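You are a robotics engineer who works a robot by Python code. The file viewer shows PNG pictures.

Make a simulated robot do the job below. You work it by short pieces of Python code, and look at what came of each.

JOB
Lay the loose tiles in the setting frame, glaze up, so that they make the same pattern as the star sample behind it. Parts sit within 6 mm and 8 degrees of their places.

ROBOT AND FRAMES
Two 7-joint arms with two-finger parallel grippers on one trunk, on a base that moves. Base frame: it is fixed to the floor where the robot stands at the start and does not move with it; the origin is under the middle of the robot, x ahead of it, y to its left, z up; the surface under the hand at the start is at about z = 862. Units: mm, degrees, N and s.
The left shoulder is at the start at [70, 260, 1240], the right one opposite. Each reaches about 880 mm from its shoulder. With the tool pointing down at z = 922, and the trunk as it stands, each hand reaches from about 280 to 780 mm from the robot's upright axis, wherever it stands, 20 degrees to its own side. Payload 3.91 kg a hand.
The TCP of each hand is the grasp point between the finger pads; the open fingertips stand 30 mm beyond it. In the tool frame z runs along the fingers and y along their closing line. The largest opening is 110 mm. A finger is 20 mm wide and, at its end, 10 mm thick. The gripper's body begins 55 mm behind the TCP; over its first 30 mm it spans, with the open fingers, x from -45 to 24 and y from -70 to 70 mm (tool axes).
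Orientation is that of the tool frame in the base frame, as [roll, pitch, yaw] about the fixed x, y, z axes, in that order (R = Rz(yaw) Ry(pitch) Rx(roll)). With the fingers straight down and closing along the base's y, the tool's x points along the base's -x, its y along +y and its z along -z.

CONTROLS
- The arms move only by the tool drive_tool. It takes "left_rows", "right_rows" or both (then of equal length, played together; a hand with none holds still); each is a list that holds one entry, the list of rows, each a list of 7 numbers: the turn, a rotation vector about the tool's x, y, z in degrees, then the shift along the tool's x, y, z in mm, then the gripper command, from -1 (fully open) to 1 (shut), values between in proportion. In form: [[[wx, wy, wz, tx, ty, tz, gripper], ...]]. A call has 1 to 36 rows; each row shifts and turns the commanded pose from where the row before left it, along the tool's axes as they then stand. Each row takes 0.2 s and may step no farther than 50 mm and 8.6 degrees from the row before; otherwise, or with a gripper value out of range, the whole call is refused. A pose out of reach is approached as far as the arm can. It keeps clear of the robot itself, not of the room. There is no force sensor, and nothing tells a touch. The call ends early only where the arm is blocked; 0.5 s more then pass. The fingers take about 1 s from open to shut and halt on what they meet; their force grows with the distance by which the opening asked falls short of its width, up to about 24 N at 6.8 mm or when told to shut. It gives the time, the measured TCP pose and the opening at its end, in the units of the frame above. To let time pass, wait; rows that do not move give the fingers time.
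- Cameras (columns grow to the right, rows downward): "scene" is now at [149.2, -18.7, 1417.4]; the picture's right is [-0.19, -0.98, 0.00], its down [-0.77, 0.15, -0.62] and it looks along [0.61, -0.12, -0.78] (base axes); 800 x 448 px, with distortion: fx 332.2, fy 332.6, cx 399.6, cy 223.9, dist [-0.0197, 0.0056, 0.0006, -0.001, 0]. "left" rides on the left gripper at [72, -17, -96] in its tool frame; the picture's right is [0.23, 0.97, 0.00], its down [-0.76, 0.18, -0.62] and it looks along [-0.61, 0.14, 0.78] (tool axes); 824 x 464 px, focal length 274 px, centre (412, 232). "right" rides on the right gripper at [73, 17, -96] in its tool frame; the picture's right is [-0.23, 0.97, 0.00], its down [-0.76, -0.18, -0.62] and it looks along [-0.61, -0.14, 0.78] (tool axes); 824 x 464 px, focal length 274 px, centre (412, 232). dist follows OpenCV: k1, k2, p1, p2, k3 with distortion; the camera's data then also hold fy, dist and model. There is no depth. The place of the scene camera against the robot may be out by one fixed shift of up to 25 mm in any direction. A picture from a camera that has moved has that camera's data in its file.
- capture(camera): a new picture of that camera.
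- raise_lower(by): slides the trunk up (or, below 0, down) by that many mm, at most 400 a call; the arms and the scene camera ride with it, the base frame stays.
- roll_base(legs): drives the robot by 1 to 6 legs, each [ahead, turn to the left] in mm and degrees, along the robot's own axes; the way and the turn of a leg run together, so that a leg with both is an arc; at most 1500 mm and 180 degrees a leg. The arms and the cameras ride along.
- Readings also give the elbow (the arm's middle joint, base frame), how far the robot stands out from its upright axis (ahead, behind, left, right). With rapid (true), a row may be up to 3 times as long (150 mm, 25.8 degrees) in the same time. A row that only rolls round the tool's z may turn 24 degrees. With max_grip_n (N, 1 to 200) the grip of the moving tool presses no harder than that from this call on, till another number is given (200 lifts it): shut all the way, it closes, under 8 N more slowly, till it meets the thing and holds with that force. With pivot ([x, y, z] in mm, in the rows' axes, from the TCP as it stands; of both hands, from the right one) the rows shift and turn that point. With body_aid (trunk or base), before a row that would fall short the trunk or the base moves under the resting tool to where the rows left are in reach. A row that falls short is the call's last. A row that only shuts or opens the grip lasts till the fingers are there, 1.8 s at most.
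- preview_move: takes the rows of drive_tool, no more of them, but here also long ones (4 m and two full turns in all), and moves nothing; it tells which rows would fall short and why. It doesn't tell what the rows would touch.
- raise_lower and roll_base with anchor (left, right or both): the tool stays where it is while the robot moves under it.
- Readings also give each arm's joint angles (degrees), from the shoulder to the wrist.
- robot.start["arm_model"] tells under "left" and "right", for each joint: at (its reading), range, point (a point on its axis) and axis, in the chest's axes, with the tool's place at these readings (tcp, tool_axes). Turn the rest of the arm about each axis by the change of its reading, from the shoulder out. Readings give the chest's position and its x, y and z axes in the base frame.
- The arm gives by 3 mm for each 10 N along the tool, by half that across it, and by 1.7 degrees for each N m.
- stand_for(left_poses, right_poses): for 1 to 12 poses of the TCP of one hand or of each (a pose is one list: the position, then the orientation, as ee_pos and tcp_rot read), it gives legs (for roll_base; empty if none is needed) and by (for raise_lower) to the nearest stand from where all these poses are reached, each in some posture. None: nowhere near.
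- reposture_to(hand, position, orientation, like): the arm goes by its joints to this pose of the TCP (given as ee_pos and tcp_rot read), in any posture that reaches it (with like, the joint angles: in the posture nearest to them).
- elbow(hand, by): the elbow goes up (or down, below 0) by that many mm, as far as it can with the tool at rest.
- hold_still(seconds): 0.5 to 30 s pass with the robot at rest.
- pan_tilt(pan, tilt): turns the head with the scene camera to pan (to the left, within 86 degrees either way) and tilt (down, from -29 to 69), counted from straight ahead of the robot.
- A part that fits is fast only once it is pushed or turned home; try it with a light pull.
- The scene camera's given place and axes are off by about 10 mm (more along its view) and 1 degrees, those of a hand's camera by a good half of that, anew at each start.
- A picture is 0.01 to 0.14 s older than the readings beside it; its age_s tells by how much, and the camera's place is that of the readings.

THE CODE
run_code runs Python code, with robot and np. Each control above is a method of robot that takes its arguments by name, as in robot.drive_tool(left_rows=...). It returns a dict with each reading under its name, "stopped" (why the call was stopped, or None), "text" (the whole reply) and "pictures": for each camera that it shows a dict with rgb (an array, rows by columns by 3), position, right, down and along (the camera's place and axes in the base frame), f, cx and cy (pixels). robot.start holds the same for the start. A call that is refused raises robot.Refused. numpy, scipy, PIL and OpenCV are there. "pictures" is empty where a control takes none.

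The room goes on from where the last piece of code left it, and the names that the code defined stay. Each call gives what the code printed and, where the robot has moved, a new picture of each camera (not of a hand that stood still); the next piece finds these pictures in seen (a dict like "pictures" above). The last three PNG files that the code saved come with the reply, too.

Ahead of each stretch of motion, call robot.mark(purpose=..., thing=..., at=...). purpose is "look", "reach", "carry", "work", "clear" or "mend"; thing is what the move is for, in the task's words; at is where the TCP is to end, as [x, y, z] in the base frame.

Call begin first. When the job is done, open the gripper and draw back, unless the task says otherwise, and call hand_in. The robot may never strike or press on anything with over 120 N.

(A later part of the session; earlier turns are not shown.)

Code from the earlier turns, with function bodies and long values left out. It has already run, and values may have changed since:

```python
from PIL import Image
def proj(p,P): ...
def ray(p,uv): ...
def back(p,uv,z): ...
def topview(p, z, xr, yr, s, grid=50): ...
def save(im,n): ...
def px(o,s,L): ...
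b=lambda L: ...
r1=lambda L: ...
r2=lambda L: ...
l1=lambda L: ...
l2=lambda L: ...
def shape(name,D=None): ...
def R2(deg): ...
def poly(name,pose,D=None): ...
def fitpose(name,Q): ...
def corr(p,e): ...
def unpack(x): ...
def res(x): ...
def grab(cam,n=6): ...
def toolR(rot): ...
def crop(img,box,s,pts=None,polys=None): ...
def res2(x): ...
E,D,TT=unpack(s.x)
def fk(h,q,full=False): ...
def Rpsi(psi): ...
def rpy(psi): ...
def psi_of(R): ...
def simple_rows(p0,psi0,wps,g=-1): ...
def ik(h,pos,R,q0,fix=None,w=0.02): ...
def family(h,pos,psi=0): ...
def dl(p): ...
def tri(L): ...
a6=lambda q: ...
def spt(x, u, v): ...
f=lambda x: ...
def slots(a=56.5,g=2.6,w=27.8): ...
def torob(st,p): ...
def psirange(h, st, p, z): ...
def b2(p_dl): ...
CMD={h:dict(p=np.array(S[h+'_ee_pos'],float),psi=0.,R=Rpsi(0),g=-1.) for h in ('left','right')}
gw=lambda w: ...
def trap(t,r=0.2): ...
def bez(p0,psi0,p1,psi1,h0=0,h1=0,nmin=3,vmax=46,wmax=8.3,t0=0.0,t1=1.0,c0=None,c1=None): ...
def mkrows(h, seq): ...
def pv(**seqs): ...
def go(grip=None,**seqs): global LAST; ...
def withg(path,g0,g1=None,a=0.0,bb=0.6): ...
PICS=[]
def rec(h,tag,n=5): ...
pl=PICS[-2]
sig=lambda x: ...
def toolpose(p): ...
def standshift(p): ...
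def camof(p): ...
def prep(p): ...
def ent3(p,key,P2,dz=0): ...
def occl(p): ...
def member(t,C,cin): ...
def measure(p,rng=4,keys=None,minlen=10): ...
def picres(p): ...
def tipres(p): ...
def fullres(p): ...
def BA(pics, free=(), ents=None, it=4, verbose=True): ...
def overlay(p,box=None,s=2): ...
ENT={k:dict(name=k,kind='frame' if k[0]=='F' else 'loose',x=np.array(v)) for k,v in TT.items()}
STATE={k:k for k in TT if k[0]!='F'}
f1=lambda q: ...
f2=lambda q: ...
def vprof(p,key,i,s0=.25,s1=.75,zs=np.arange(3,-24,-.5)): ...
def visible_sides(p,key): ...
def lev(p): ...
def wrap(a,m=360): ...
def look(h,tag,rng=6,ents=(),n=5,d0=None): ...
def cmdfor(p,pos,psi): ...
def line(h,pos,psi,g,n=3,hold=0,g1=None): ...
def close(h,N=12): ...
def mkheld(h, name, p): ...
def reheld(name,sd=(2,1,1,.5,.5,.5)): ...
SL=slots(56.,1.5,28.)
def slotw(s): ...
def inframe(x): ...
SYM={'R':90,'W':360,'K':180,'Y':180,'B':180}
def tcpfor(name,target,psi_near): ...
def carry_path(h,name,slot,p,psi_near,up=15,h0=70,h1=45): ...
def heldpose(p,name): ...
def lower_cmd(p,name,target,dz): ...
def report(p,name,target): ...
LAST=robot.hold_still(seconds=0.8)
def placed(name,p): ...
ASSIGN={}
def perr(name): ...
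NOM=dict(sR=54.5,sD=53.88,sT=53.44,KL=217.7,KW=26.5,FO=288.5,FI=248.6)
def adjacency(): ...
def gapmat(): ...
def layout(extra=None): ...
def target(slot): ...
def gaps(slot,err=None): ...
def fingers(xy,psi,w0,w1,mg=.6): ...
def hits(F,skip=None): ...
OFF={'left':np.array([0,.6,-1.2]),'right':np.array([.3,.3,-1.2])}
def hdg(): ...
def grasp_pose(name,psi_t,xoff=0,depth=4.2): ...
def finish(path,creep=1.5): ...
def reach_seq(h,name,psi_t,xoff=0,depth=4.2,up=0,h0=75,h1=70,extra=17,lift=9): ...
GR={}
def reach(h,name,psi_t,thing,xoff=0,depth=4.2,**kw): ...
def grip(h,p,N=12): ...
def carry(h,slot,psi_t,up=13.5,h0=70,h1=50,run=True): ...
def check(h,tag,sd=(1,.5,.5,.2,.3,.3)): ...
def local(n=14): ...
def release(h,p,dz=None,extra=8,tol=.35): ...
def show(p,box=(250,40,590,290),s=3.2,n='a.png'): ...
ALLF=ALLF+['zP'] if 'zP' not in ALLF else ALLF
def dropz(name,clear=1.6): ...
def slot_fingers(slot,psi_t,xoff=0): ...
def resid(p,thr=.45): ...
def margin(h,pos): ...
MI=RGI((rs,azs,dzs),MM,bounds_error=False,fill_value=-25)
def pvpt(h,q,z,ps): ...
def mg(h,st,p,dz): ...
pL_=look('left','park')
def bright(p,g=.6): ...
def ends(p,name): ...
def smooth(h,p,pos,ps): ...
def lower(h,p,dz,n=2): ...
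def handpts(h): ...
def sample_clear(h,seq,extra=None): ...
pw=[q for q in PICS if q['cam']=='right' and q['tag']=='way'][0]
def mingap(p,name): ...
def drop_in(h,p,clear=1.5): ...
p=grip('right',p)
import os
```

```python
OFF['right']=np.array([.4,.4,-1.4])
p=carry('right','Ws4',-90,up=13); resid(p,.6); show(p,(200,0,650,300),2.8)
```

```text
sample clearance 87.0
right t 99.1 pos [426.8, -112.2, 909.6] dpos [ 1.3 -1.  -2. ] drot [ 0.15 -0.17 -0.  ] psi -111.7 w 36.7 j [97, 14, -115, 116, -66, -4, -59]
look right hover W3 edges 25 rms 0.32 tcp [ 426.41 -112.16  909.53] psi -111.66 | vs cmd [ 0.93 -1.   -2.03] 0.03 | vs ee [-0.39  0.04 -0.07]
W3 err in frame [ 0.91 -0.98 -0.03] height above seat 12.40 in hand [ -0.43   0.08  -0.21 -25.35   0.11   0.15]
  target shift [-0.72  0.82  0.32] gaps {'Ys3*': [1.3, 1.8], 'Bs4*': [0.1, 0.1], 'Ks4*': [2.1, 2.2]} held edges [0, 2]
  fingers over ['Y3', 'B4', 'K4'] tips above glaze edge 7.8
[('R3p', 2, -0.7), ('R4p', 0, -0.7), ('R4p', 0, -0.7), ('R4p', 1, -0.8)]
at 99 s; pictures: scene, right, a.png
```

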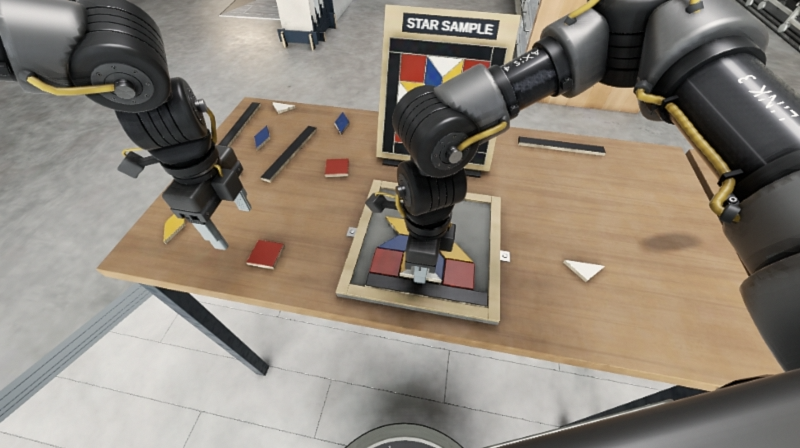

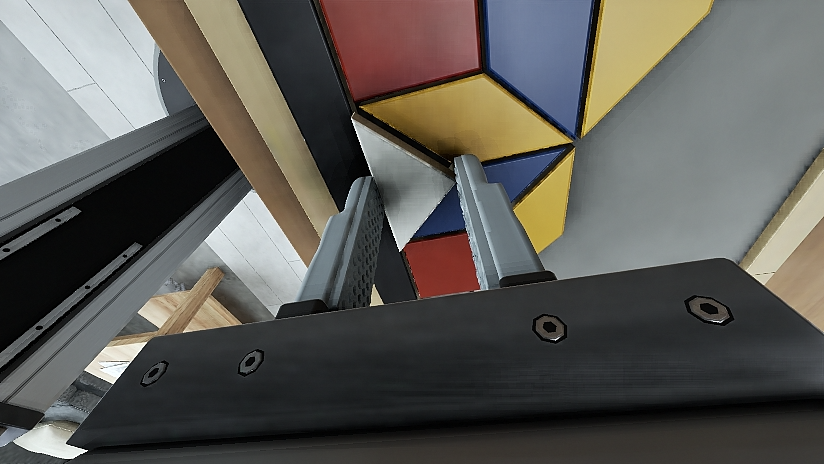

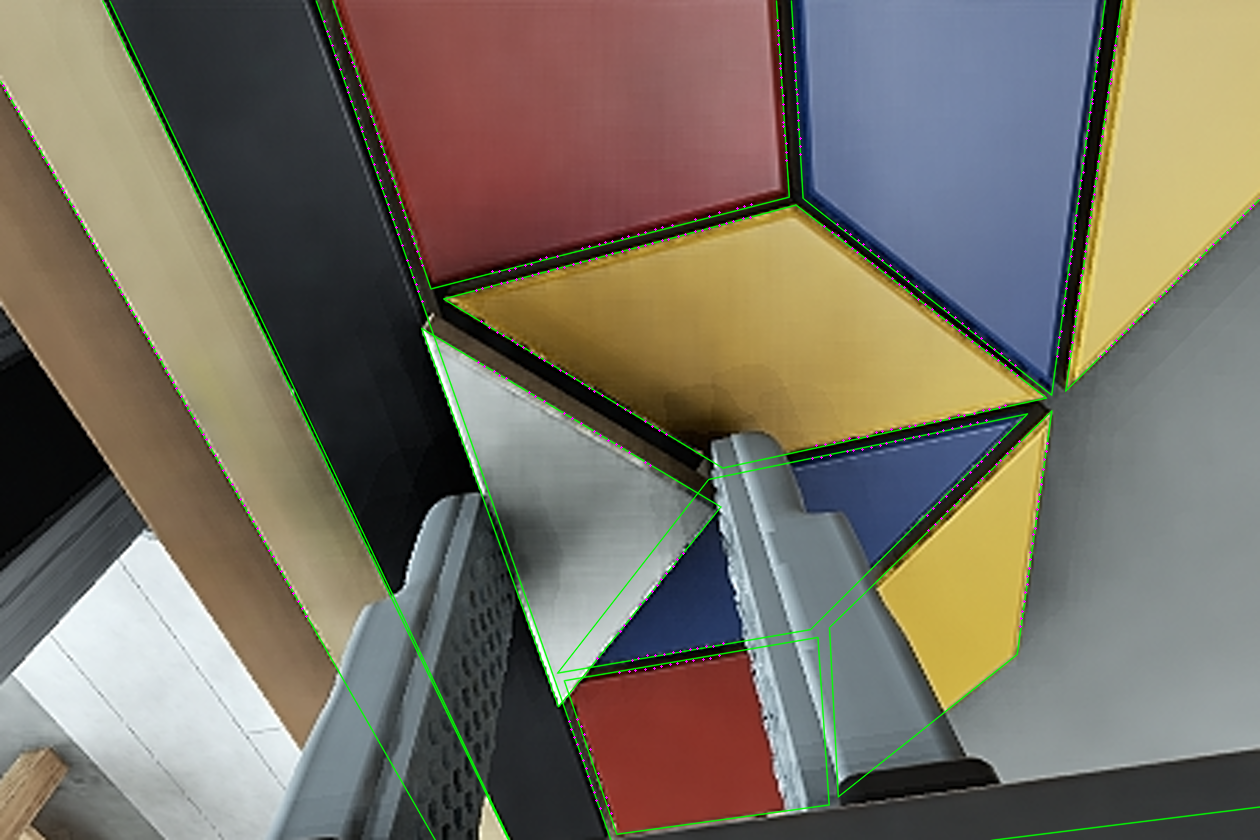

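```python
p=drop_in('right',p); resid(p,.8); show(p,(200,0,650,300),2.8)
```

```text
right t 100.1 pos [425.6, -110.2, 904.7] dpos [ 0.6 -0.3 -1. ] drot [ 0.15 -0.17 -0.04] psi -111.7 w 36.7 j [97, 13, -116, 116, -64, -5, -59]
look right down W3 edges 24 rms 0.26 tcp [ 425.34 -110.89  903.95] psi -111.68 | vs cmd [ 0.33 -0.98 -1.77] -0.02 | vs ee [-0.26 -0.69 -0.75]
W3 err in frame [-0.79 -0.28 -0.15] height above seat 6.75 in hand [ -0.47   0.04  -0.21 -25.36   0.11   0.14]
  target shift [-0.62  0.92  0.42] gaps {'Ys3*': [1.8, 2.4], 'Bs4*': [1.8, 1.7], 'Ks4*': [0.4, 0.3]} held edges [0, 2]
  fingers over ['Y3', 'B4', 'K4'] tips above glaze edge 2.1
right t 101.2 pos [425.8, -110.3, 904.3] dpos [ 0.2 -0.4 -0.9] drot [ 0.15 -0.17 -0.17] psi -111.5 w 45.8 j [96, 13, -116, 115, -64, -5, -59]
look right open W3 edges 25 rms 0.38 tcp [ 425.51 -110.93  903.44] psi -111.67 | vs cmd [-0.14 -0.98 -1.74] -0.14 | vs ee [-0.29 -0.63 -0.86]
  PLACED W3 Ws4 [-1.18  0.15 -0.82] gaps {'Ys3*': [1.3, 2.8], 'Bs4*': [1.0, 1.9], 'Ks4*': [1.4, -0.2]} edges [0, 2] own rms 0.51
[('B4p', 1, 1.8)]
at 101 s; pictures: scene, right, a.png
```

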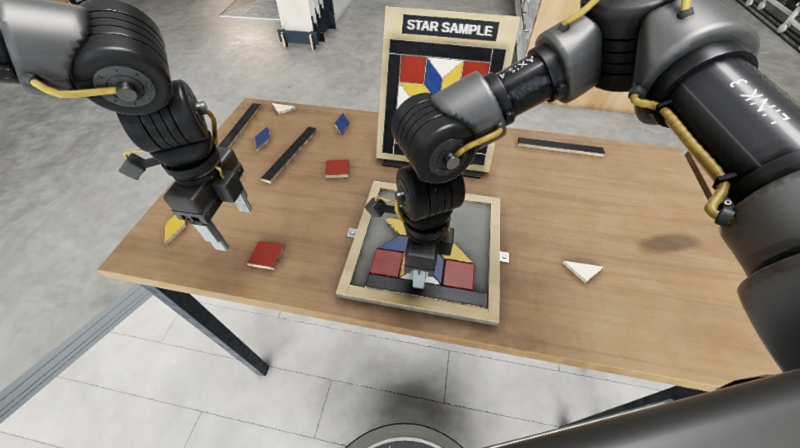

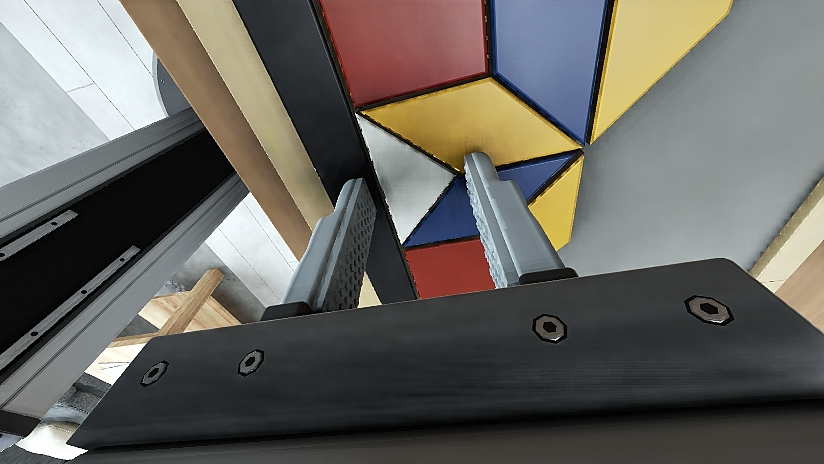

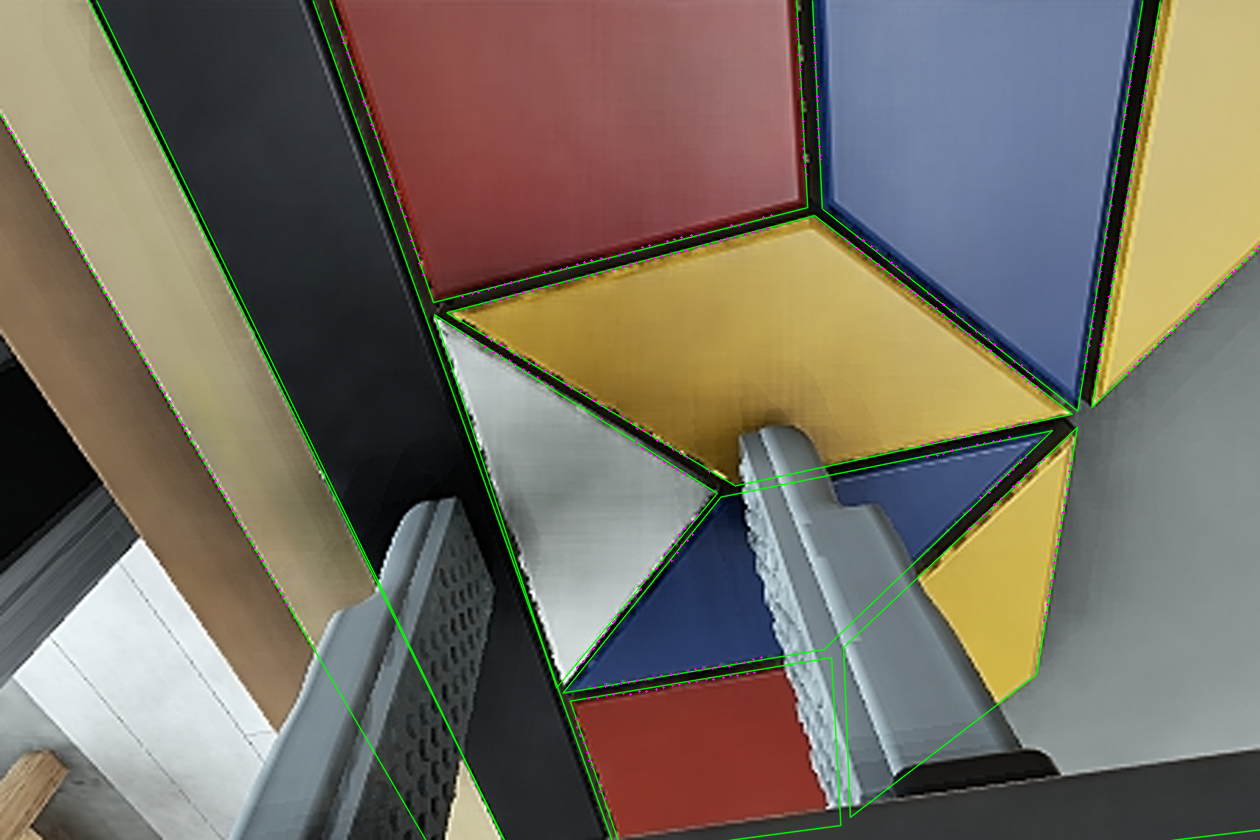

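```python
src=open('vis.py').read()
src=src.replace("    return np.exp(-(np.linalg.norm(C-cin","    if t=='W':\n        c0=C[:6].mean(0); return sig((C.mean(-1)-.72*c0.mean())/10)*sig((20-(R-B-c0[0]+c0[2]))/4)*(c0.mean()>90)\n    return np.exp(-(np.linalg.norm(C-cin")
open('vis.py','w').write(src); exec(src)
for q in PICS[-5:]: measure(q,2)
BA(PICS,ALLF,it=2); print({n:perr(n) for n in ASSIGN}); print(LAST['chest position'])
FD=dl(ENT['FO']['x']); TD={k:np.r_[dl(ENT[k]['x']),wrap(ENT[k]['x'][2]-hdg())] for k in TT}; SD_={s:FD+SL[s][:2] for s in SL}
Lp={**{k:TD[k] for k in ['R1','Y1','B1','B2','W1','W2','K1','K2']},**{s:SD_[s] for s in ['Rs1','Rs7','Ys7','Bs0','Bs6','Ws0','Ws2','Ks0','Ks2']}}
Rp={'K3':TD['K3'],'W4':TD['W4'],'Ks6':SD_['Ks6'],'Ws6':SD_['Ws6']}
def mg2(h,st,p,dz):
    q=torob(st,p); s=1 if h=='left' else -1; d=np.array([q[0]-70,q[1]*s-260]); r=np.hypot(*d)
    m=float(MI([min(r,570),np.degrees(np.arctan2(d[1],d[0])),dz])[0]); return min(m,(660-np.hypot(r,164+dz))/2,(np.hypot(*q)-265)/3)
out=[]
for d in range(205,256,10):
    for l in range(80,141,10):
        for hd in range(-12,3,2):
            for dz in (30,45,60,75):
                st=np.array([d,l,hd]); m=99
                for h,P_ in (('right',Rp),('left',Lp)):
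                    for v in P_.values():
                        m=min(m,mg2(h,st,v,dz))
                        if m<2: break
                    if m<2: break
                if m>=2: out.append((round(float(m),1),d,l,hd,dz))
print(sorted(out)[::-1][:12]); b_=sorted(out)[-1]; st=np.array(b_[1:4])
print({k:round(mg2('left',st,v,b_[4]),1) for k,v in Lp.items()},{k:round(mg2('right',st,v,b_[4]),1) for k,v in Rp.items()})
print({k:TD[k].round(0) for k in ['R2','R1','Y1','B1','B2','W1','W2','K1','K2','K3','W4']})
```

```text
rms px 0.16 n 2290 Mleft=[ 74.97 -18.23 -99.14   0.41   0.12   0.11   0.39]±[0.15 0.11 0.16 0.03 0.03 0.03 0.07] Mright=[ 64.5   14.18 -88.68   0.4    0.65   0.21   0.18]±[0.14 0.09 0.13 0.03 0.03 0.03 0.08] Es=[-3.34 19.09 -7.12  0.59 -0.33 -0.31]±[1.23 1.25 1.11 0.07 0.06 0.04] sR=[54.41]±[0.04] sD=[53.91]±[0.04] sT=[53.57]±[0.04] KL=[217.63]±[0.22] KW=[26.39]±[0.04] FO=[288.68]±[0.17] FI=[249.]±[0.15] zT=[859.83]±[0.16] zF=[868.19]±[0.16] fw=[9.84]±[0.06] fo=[1.4]±[0.07] zP=[871.88]±[0.16]
{'R3': array([-0.34, -0.39,  0.2 ]), 'Y3': array([ 0.35, -0.11,  0.81]), 'Y2': array([0.69, 0.23, 0.38]), 'B3': array([ 0.07, -0.35,  0.34]), 'K4': array([-0.53,  0.19,  0.17]), 'Y4': array([0.84, 0.52, 0.12]), 'R4': array([ 0.04, -1.28,  0.25]), 'B4': array([-1.98, -0.28,  0.14]), 'W3': array([-0.57,  0.87,  0.58])}
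[0.7, 0.7, 1243.0]
[(4.0, 235, 80, -6, 60), (3.8, 225, 110, -4, 45), (3.5, 225, 120, -4, 45), (3.4, 235, 90, -6, 60), (3.1, 235, 90, -4, 60), (3.0, 225, 110, -6, 30), (2.7, 225, 100, -4, 45), (2.6, 225, 130, -4, 45), (2.6, 225, 130, -4, 30), (2.6, 225, 100, -6, 30), (2.5, 235, 100, -4, 60), (2.5, 235, 100, -6, 60)]
{'R1': 27.0, 'Y1': 12.8, 'B1': 36.5, 'B2': np.float64(38.6), 'W1': np.float64(5.1), 'W2': 25.7, 'K1': np.float64(30.3), 'K2': 34.8, 'Rs1': 18.4, 'Rs7': 9.4, 'Ys7': 13.1, 'Bs0': 15.6, 'Bs6': 8.6, 'Ws0': 16.2, 'Ws2': np.float64(6.1), 'Ks0': 20.4, 'Ks2': 4.0} {'K3': np.float64(4.6), 'W4': 4.0, 'Ks6': 12.1, 'Ws6': np.float64(10.0)}
{'R2': array([427., 365.,   0.]), 'R1': array([694., 303.,  14.]), 'Y1': array([461., 588.,  10.]), 'B1': array([769., 534.,  10.]), 'B2': array([870., 344.,  14.]), 'W1': array([905., 540.,  87.]), 'W2': array([ 621.,  539., -140.]), 'K1': array([807., 620.,   1.]), 'K2': array([728., 437., -11.]), 'K3': array([ 886., -245.,   90.]), 'W4': array([ 503., -250.,   90.])}
at 101 s; pictures: none, as the robot has not moved
```

```python
OFF['left']=np.array([-.2,.4,-.6])
c=CMD['right']; sr=[(c['p']+[0,0,9],c['psi'],c['g'])]+withg(bez(c['p']+[0,0,9],c['psi'],[335,-450,955],-112,60,0,nmin=8),c['g'],gw(44))
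pos,ps=grasp_pose('R2',-90,0,4.8); c=CMD['left']
sl=withg(finish(bez(c['p'],c['psi'],pos-OFF['left'],ps,-20,45,nmin=len(sr)-1)),c['g'])
print(len(sl),len(sr),pv(left=sl,right=sr))
GR['left']=('R2',-90,0,4.8,'red square tile')
robot.mark(purpose='reach',thing='red square tile',at=sl[-1][0].tolist())
go(left=sl,right=sr)
q=look('right','park'); resid(q,.8)
p=look('left','at R2',ents=['R2']); p=grip('left',p,16)
```

```text
15 15 every row is in reach
left t 104.5 pos [534.5, 176.5, 884.5] dpos [ 0.8 -0.6 -1.1] drot [0.22 0.02 0.16] psi -111.9 w 72.6 j [97, 18, -124, 94, -58, 5, 53]
right t 104.5 pos [334.6, -449.8, 954.9] dpos [-0.4  0.2 -0.1] drot [-0.02  0.22  0.3 ] psi -112.0 w 44.7 j [115, 75, -127, 132, -77, -3, -104]
look right park edges 3 rms 0.07 tcp [ 335.6  -450.61  954.13] psi -111.68 | vs cmd [ 0.6  -0.61 -0.87] 0.32 | vs ee [ 1.   -0.81 -0.77]
[]
look left at R2 edges 8 rms 0.17 tcp [534.29 176.33 884.63] psi -111.75 | vs cmd [ 0.58 -0.73 -1.  ] 0.11 | vs ee [-0.21 -0.17  0.13]
left t 105.6 pos [532.5, 177.9, 885.4] dpos [-0.4 -0.3 -0.6] drot [-0.06  0.13  0.07] psi -112.0 w 54.2 j [97, 19, -124, 94, -58, 5, 53]
  held [ -0.31  -0.41  89.94 -25.54  -0.05   0.03] edges [0, 1, 2, 3] rms 0.15 vs cmd [ 0.54 -0.89 -0.7 ]
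at 106 s; pictures: scene, right, left
```

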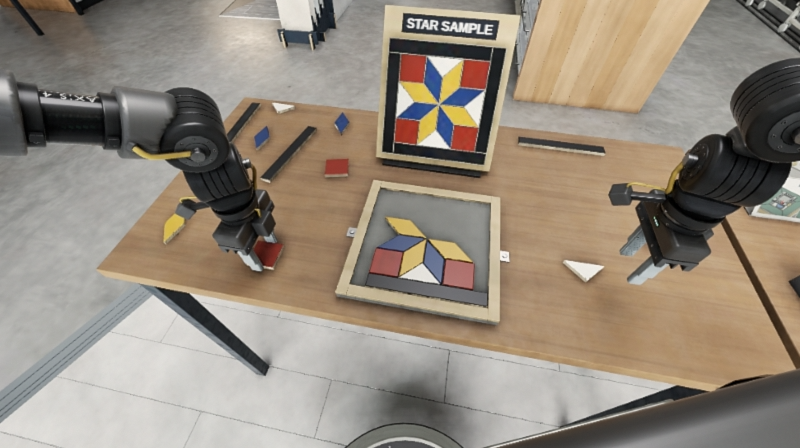

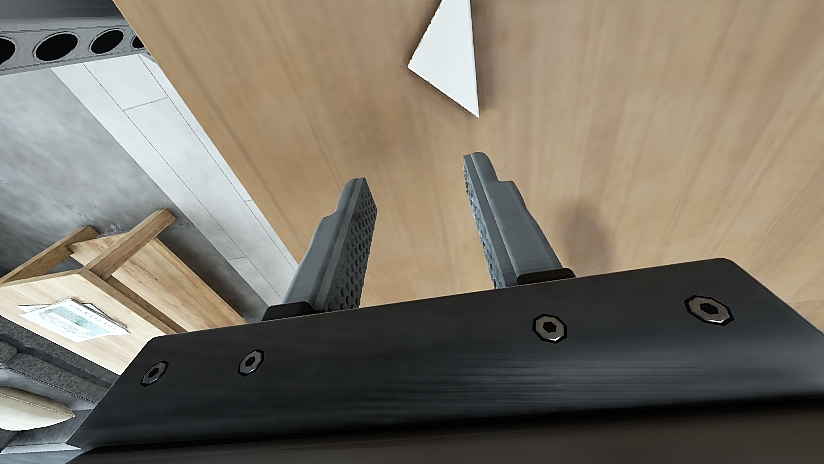

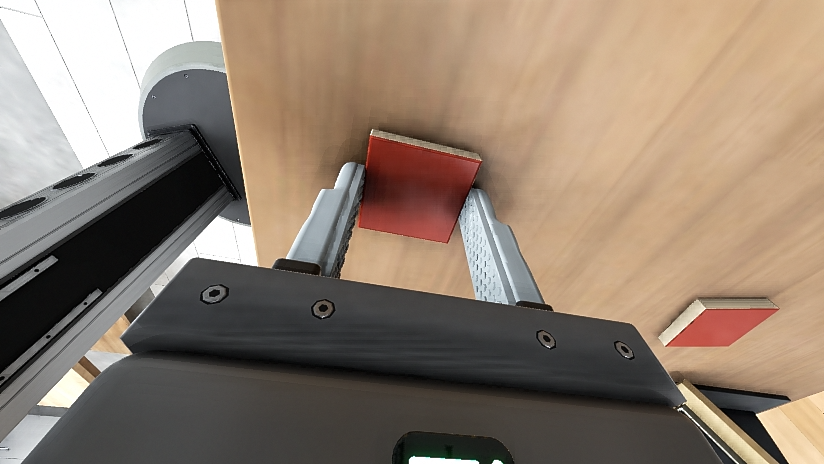

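```python
c=CMD['left']; s=withg(bez(c['p'],c['psi'],[385,170,930],-175,55,0,nmin=8,t0=.1),1.); print(pv(left=s))
tgt=np.r_[slotw('Rs1')[:2],898].tolist()
robot.mark(purpose='carry',thing='red square tile',at=tgt)
go(left=s)
r0=LAST
r=robot.raise_lower(by=55); print(r['time'],r['stopped'],r['left_ee_pos'],r['right_ee_pos'],r['chest position'])
r=robot.roll_base(legs=[[250,0],[0,-27]]); LAST=r; print(r['text'])
```

```text
every row is in reach
left t 107.9 pos [385.0, 169.8, 929.3] dpos [ 0.  -0.2 -0.7] drot [ 0.12 -0.19  0.3 ] psi -175.0 w 53.8 j [105, 20, -124, 131, -59, -7, 20]
109.2 None [385.0, 168.3, 984.2] [335.3, -450.0, 1008.1] [0.1, -0.8, 1299.2]
time: 112.9
left_ee_pos: [670.4, -20.4, 984.1]
left_tcp_rot: [-179.9, -0.2, -21.4]
left_width: 53.8
left_joint angles: [104.9, 19.5, -124.5, 130.3, -58.4, -7.1, 19.7]
left_elbow: [794.2, 134.7, 1369.3]
right_ee_pos: [348.8, -552.8, 1009.2]
right_tcp_rot: [-180.0, -0.1, 41.2]
right_width: 44.7
right_joint angles: [115.0, 75.3, -126.9, 132.2, -76.6, -3.7, -103.4]
right_elbow: [142.2, -635.2, 1328.4]
trunk travel left (down, up): [-805.0, 135.0]
robot x, y, heading: [252.2, -3.6, -26.3]
stands out: [490.0, 284.0, 439.0, 696.0]
chest position: [249.7, -0.2, 1299.4]
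chest axes: [[0.8939, -0.4482, 0.0001], [0.4482, 0.8939, 0.0007], [-0.0004, -0.0006, 1.0]]
head pan, tilt: [-10.8, 51.4]
at 113 s; pictures: scene, right, left
```

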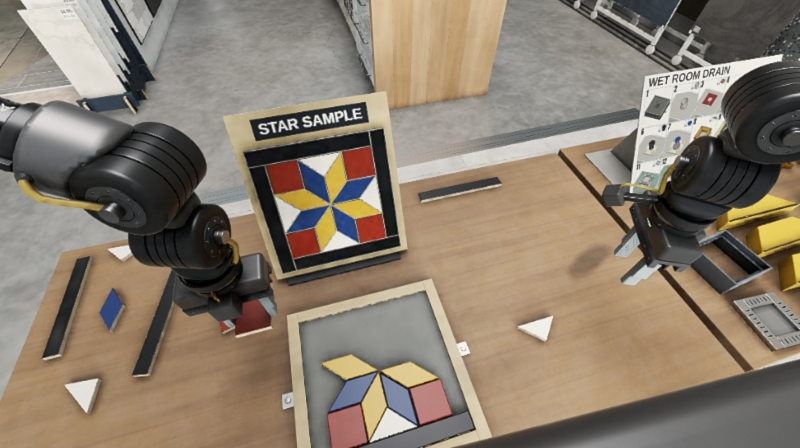

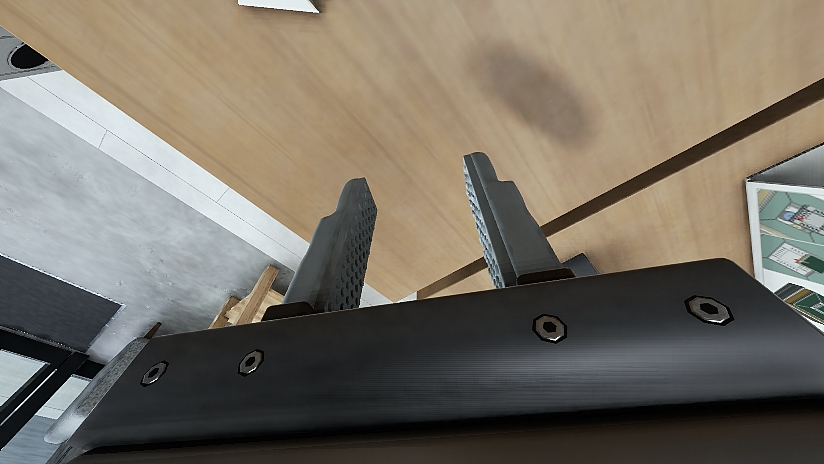

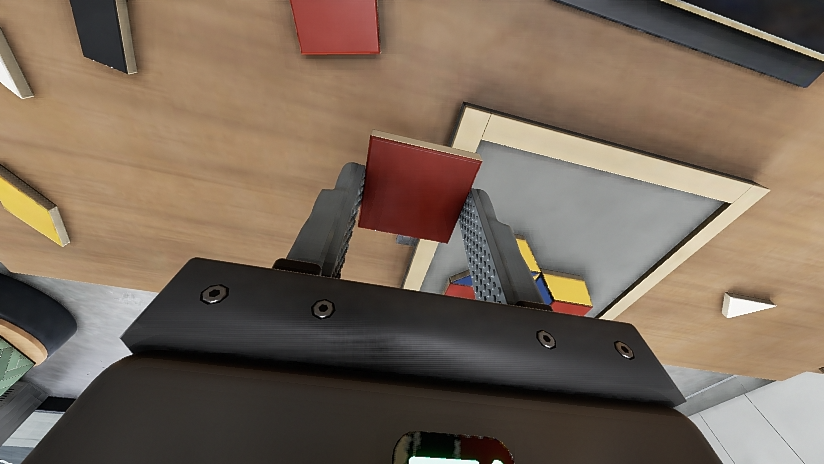

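```python
HB=np.degrees(np.arctan2(-0.4482,0.8939))
for h in CMD:
    c=CMD[h]; ps=c['psi']+HB; CMD[h]=dict(p=np.r_[R2(HB)@c['p'][:2]+[249.8,-.2],c['p'][2]+55],psi=ps,R=Rpsi(ps),g=c['g']); print(CMD[h]['p'],LAST[h+'_ee_pos'],ps)
k=reheld('R2',(2,1,1,1,.5,.5))
p=look('left','arrive',ents=[k],rng=8); resid(p,.7); print(ENT[k]['x'],p['d']); show(p,(0,0,824,330),1.7)
```

```text
[670.16 -20.79 985.  ] [670.4, -20.4, 984.1] -201.62911172676314
[ 347.57 -552.62 1010.  ] [348.8, -552.8, 1009.2] -138.62911172676314
look left arrive edges 28 rms 0.32 tcp [669.09 -20.16 985.37] psi 158.58 | vs cmd [-1.07  0.63  0.37] 0.21 | vs ee [-1.31  0.24  1.27]
[('R4p', 3, 1.2), ('R4p', 3, 1.3)]
[ -0.12  -0.24  89.95 -26.    -0.02   0.06] [-0.97 -0.66  1.22 -0.05  0.01  0.03]
at 113 s; pictures: a.png
```

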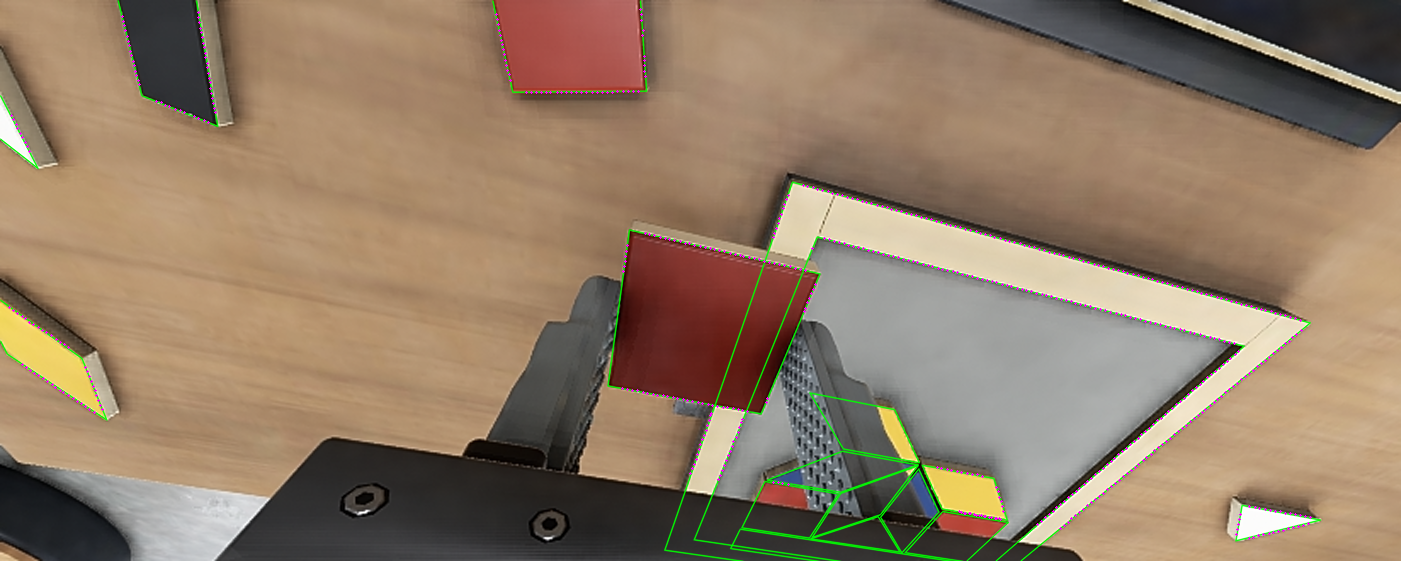

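```python
print(slot_fingers('Rs1',-180))
OFF['left']=np.array([-.5,.6,-.5])
p=carry('left','Rs1',-180,h0=-10,h1=45,bow=(-10,-35)); resid(p,.7); show(p,(100,0,760,310),2.0)
```

```text
[]
  sample clearance 94.9
left t 114.7 pos [584.4, -103.4, 915.0] dpos [-1.6  0.5  3.1] drot [ 0.09 -0.04  0.06] psi -202.0 w 53.8 j [94, -1, -123, 121, -59, -13, 32]
look left hover R2 edges 19 rms 0.38 tcp [ 584.7  -102.97  914.63] psi 158.10 | vs cmd [-1.31  0.89  2.75] 0.06 | vs ee [ 0.3   0.43 -0.37]
R2 err in frame [-0.87 -0.04  0.05] height above seat 16.67 in hand [ -0.07  -0.21  89.95 -26.1   -0.08  -0.04]
  target shift [0.56 0.18 0.14] gaps {'Bs0': [1.7, 1.7], 'Ys1*': [0.6, 0.8], 'Ks0': [2.2, 2.4], 'Ks2': [1.6, 1.8]} held edges [0, 1, 2, 3]
  fingers over [] tips above glaze edge 12.8
[('B3p', 0, -1.2), ('B3p', 3, 1.0), ('B3p', 3, 1.0), ('Y3p', 2, -0.9)]
at 115 s; pictures: scene, right, left, a.png
```

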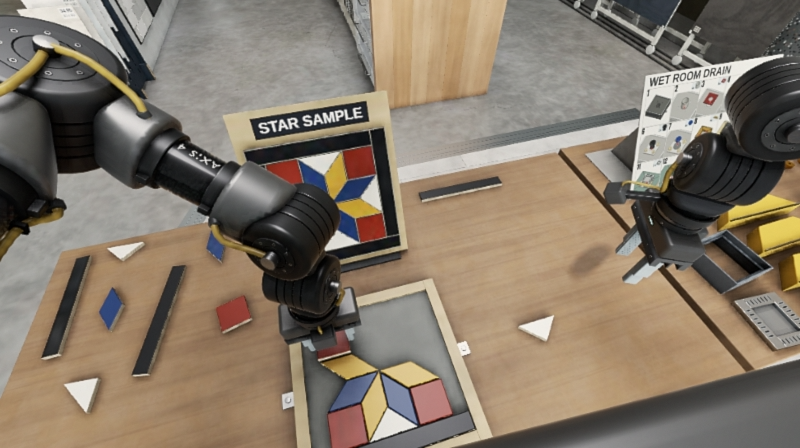

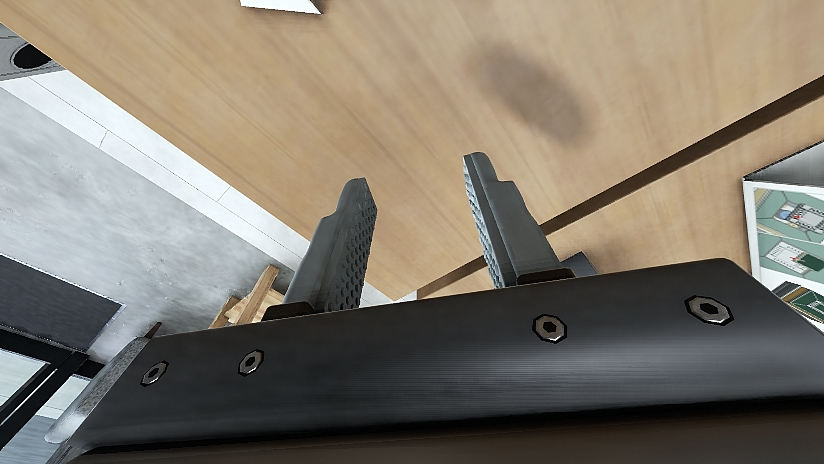

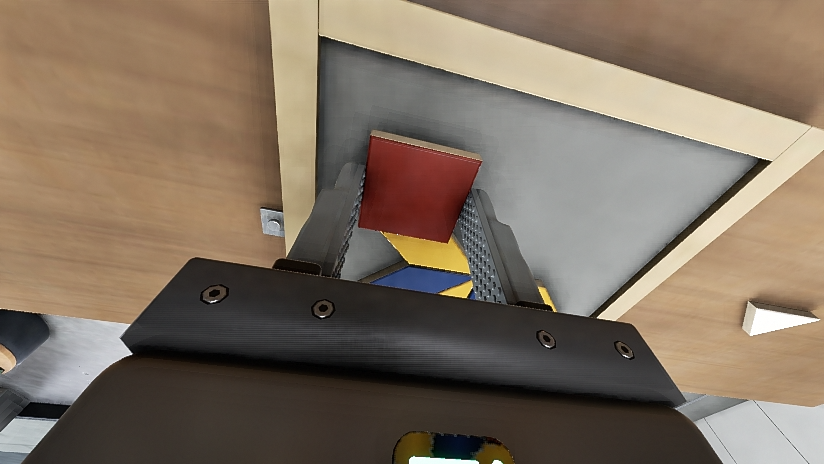

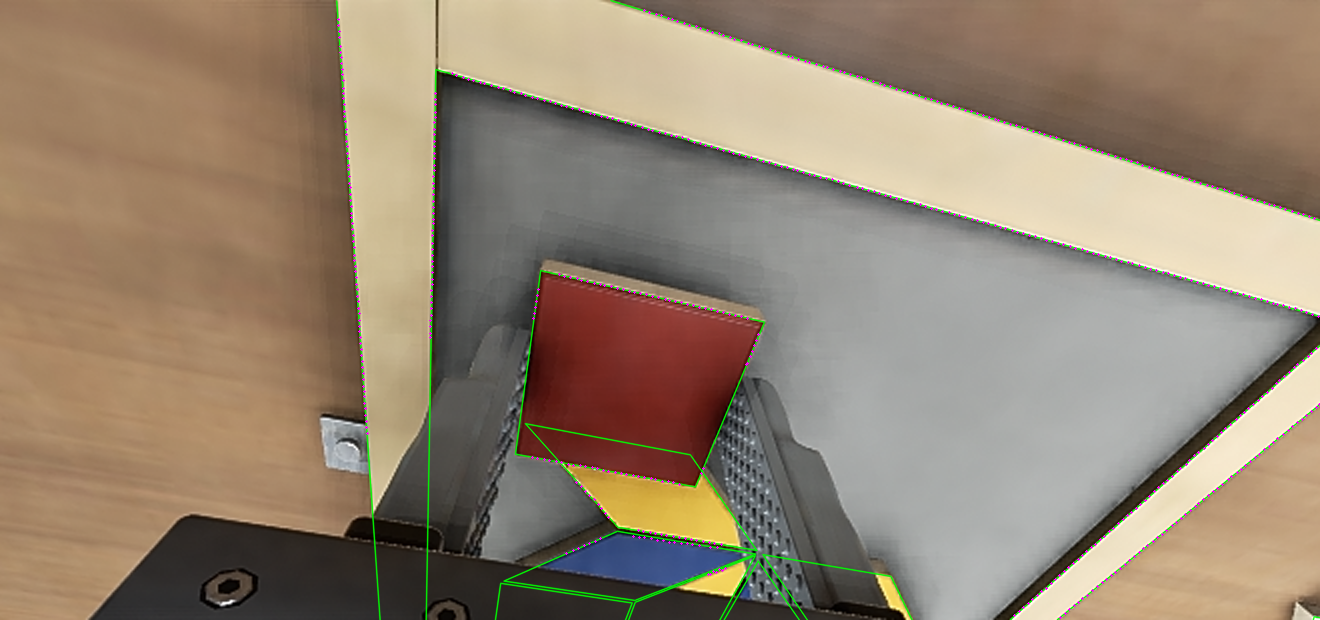

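```python
p=lower('left',p,2.6,n=3)
e,hz=report(p,'R2',target('Rs1'))
if np.abs(e[:2]).max()<1.6 and hz<3.6:
    PICS[-2]['tag']='hover0 R2'
    p=release('left',p,0.3); resid(p,.7); show(p,(250,0,600,300),2.6)
```

```text
left t 115.7 pos [586.3, -105.4, 899.6] dpos [-0.5 -1.2  1.8] drot [ 0.09 -0.04  0.11] psi -202.0 w 53.8 j [92, -1, -124, 118, -58, -14, 30]
look left down R2 edges 16 rms 0.77 tcp [ 586.01 -103.94  899.56] psi 158.09 | vs cmd [-0.81  0.21  1.75] 0.10 | vs ee [-0.29  1.46 -0.04]
R2 err in frame [ 0.7  -0.4   0.01] height above seat 1.64 in hand [ -0.03  -0.27  89.92 -26.08  -0.14  -0.21]
  target shift [0.53 0.18 0.14] gaps {'Bs0': [1.6, 1.6], 'Ys1*': [2.1, 2.4], 'Ks0': [1.0, 1.1], 'Ks2': [1.9, 2.1]} held edges [0, 1, 2, 3]
  fingers over [] tips above glaze edge -2.3
R2 err in frame [ 0.7  -0.4   0.01] height above seat 1.64 in hand [ -0.03  -0.27  89.92 -26.08  -0.14  -0.21]
left t 116.8 pos [586.8, -103.4, 898.9] dpos [0.5 0.1 2.4] drot [ 0.09 -0.04  0.02] psi -202.0 w 62.9 j [91, -1, -124, 119, -58, -14, 30]
look left open R2 edges 16 rms 0.82 tcp [ 585.79 -102.93  898.72] psi 158.05 | vs cmd [-0.54  0.59  2.25] 0.07 | vs ee [-1.01  0.47 -0.18]
  PLACED R2 Rs1 [0.48 1.11 0.2 ] gaps {'Bs0': [1.9, 1.9], 'Ys1*': [1.5, 1.7], 'Ks0': [1.5, 1.7], 'Ks2': [1.0, 1.2]} edges [0, 1, 2, 3] own rms 1.28
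[('Y2p', 2, -1.1), ('Y2p', 3, -1.5), ('Y2p', 3, -1.6), ('R2p', 2, 2.9), ('R2p', 2, 2.1)]
at 117 s; pictures: scene, left, a.png
```

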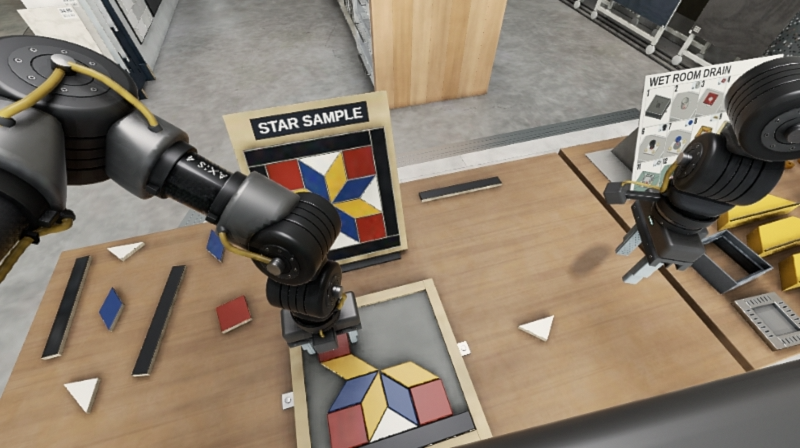

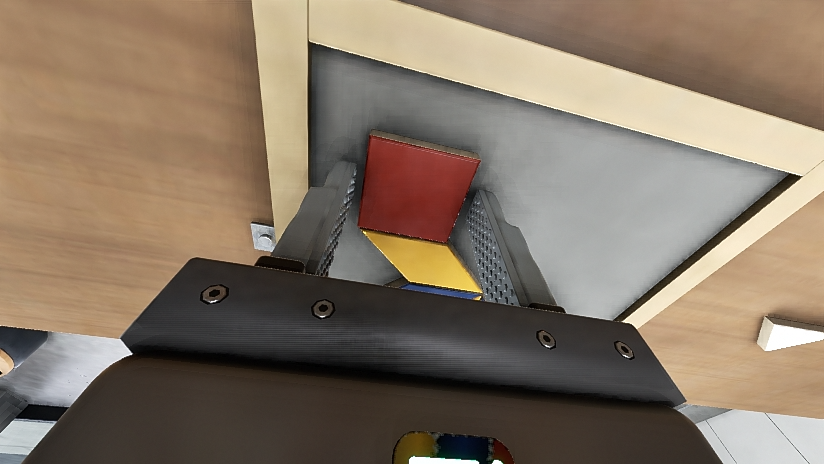

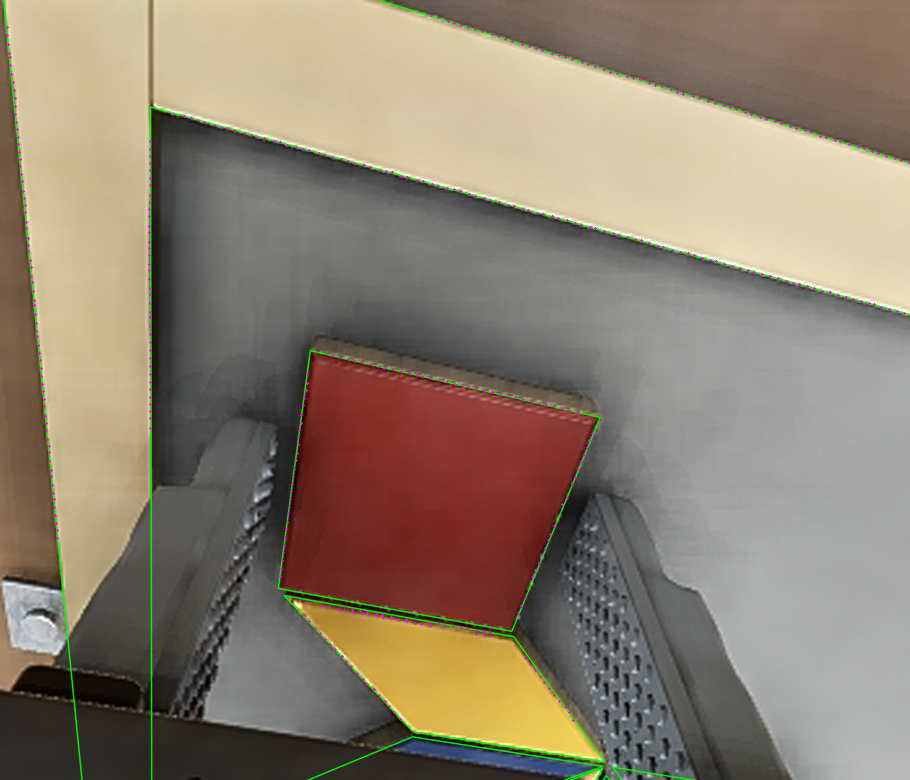

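```python
s_=open('act.py').read()
s_=s_.replace("def release(h,p,dz=None,extra=8,tol=.35):","def release(h,p,dz=None,extra=8,tol=.65,ztol=.9):")
s_=s_.replace("    pos,ps=smooth(h,p,pos,ps)\n    if np.abs(pos-c['p']).max()>tol or abs(np.radians(ps-c['psi']))*lever>tol: s=","    d=pos-c['p']; need=np.hypot(*d[:2])>tol or abs(d[2])>ztol or abs(np.radians(ps-c['psi']))*lever>tol; pos,ps=smooth(h,p,pos,ps)\n    if need: s=")
open('act.py','w').write(s_); exec(s_)
BA(PICS,ALLF,it=2,verbose=False); print({n:perr(n) for n in ASSIGN})
OFF['left']=np.array([-.8,.5,2.2]); OFF['right']=np.array([.8,0,-1.])
sr=reach_seq('right','K3',-90,0,3.6,up=38,h0=0,h1=40,lift=0)
c=CMD['left']; pos,ps=grasp_pose('K2',-191,0,3.6)
sl=[(c['p']+[0,0,9],c['psi'],c['g'])]+withg(bez(c['p']+[0,0,9],c['psi'],pos-OFF['left']+[0,0,55],ps,70,25,nmin=len(sr)-1),c['g'],gw(44),.1,.6)
sr=sr+[sr[-1]]*(len(sl)-len(sr))
print(len(sl),len(sr),pv(left=sl,right=sr),sample_clear('left',sl),sample_clear('right',sr))
print(pv(right=sr+[(sr[-1][0]-[0,0,38],sr[-1][1],sr[-1][2])]))
```

```text
{'R3': array([-0.35, -0.37,  0.2 ]), 'Y3': array([ 0.32, -0.09,  0.81]), 'Y2': array([0.66, 0.27, 0.39]), 'B3': array([ 0.04, -0.32,  0.34]), 'K4': array([-0.55,  0.2 ,  0.16]), 'Y4': array([0.81, 0.54, 0.12]), 'R4': array([ 0.03, -1.27,  0.25]), 'B4': array([-2.  , -0.25,  0.15]), 'W3': array([-0.58,  0.92,  0.59]), 'R2': array([0.53, 1.12, 0.19])}
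K3 grasp at [ 728.09 -560.47  886.25] psi -112.3 finger hits []
16 16 every row is in reach 69.5 70.9
every row is in reach
at 117 s; pictures: scene
```

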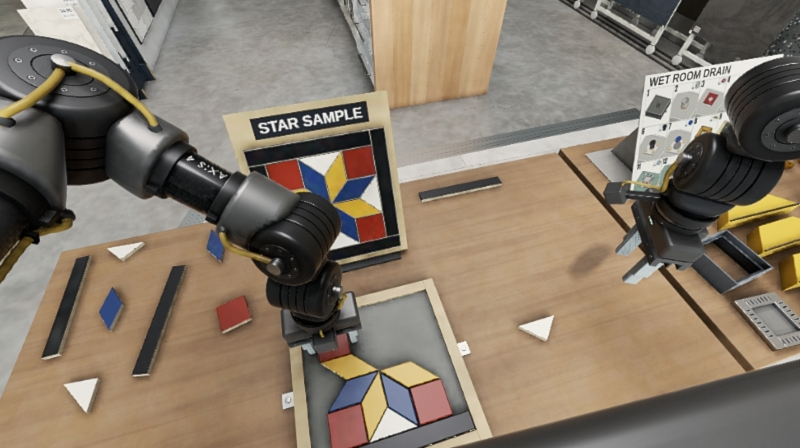

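```python
GR['right']=('K3',-90,0,3.6,'black border strip')
robot.mark(purpose='reach',thing='black border strip',at=(sr[-1][0]-[0,0,38]).tolist())
go(left=sl,right=sr)
pL_=look('left','pre K2',ents=['K2','B1','W2','R1']); resid(pL_,.6)
p=look('right','pre K3',ents=['K3']); resid(p,.5); print([(o[0],o[1]) for o in p['obs'][::2]],ENT['K3']['x'],LAST['chest position'])
save(np.vstack([overlay(p,(0,0,824,310),1.5),overlay(pL_,(0,0,824,310),1.5)]),'a.png')
```

```text
left t 120.4 pos [838.2, 132.3, 941.9] dpos [-1.1  2.4  2.9] drot [0.05 0.08 0.36] psi -212.9 w 43.6 j [99, 50, -124, 108, -62, -3, -41]
right t 120.4 pos [728.0, -559.7, 927.3] dpos [0.7 0.8 2.1] drot [ 0.08  0.18 -0.13] psi -112.3 w 43.8 j [89, 11, -132, 40, -59, 31, -146]
look left pre K2 edges 53 rms 0.41 tcp [837.32 133.37 942.15] psi 147.44 | vs cmd [-1.98  3.49  3.11] 0.30 | vs ee [-0.88  1.07  0.25]
[('B3p', 0, 0.7), ('B3p', 1, 0.9), ('B3p', 3, 0.8), ('Y2p', 0, 1.2), ('Y2p', 3, -0.7), ('R2p', 2, 1.6), ('R2p', 2, 1.0), ('R4p', 0, 0.6), ('R4p', 0, 0.7), ('R4p', 2, 1.0), ('R4p', 3, 0.7), ('B4p', 1, 0.9), ('B4p', 1, 0.8)]
look right pre K3 edges 5 rms 0.14 tcp [ 729.41 -560.05  926.89] psi -112.46 | vs cmd [2.12 0.42 1.64] -0.19 | vs ee [ 1.41 -0.35 -0.41]
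[]
[('K3', 0), ('K3', 1), ('K3', 2), ('W4', 0), ('W4', 1)] [ 727.75 -559.58   67.68] [251.3, -0.6, 1298.6]
at 120 s; pictures: scene, right, left, a.png
```

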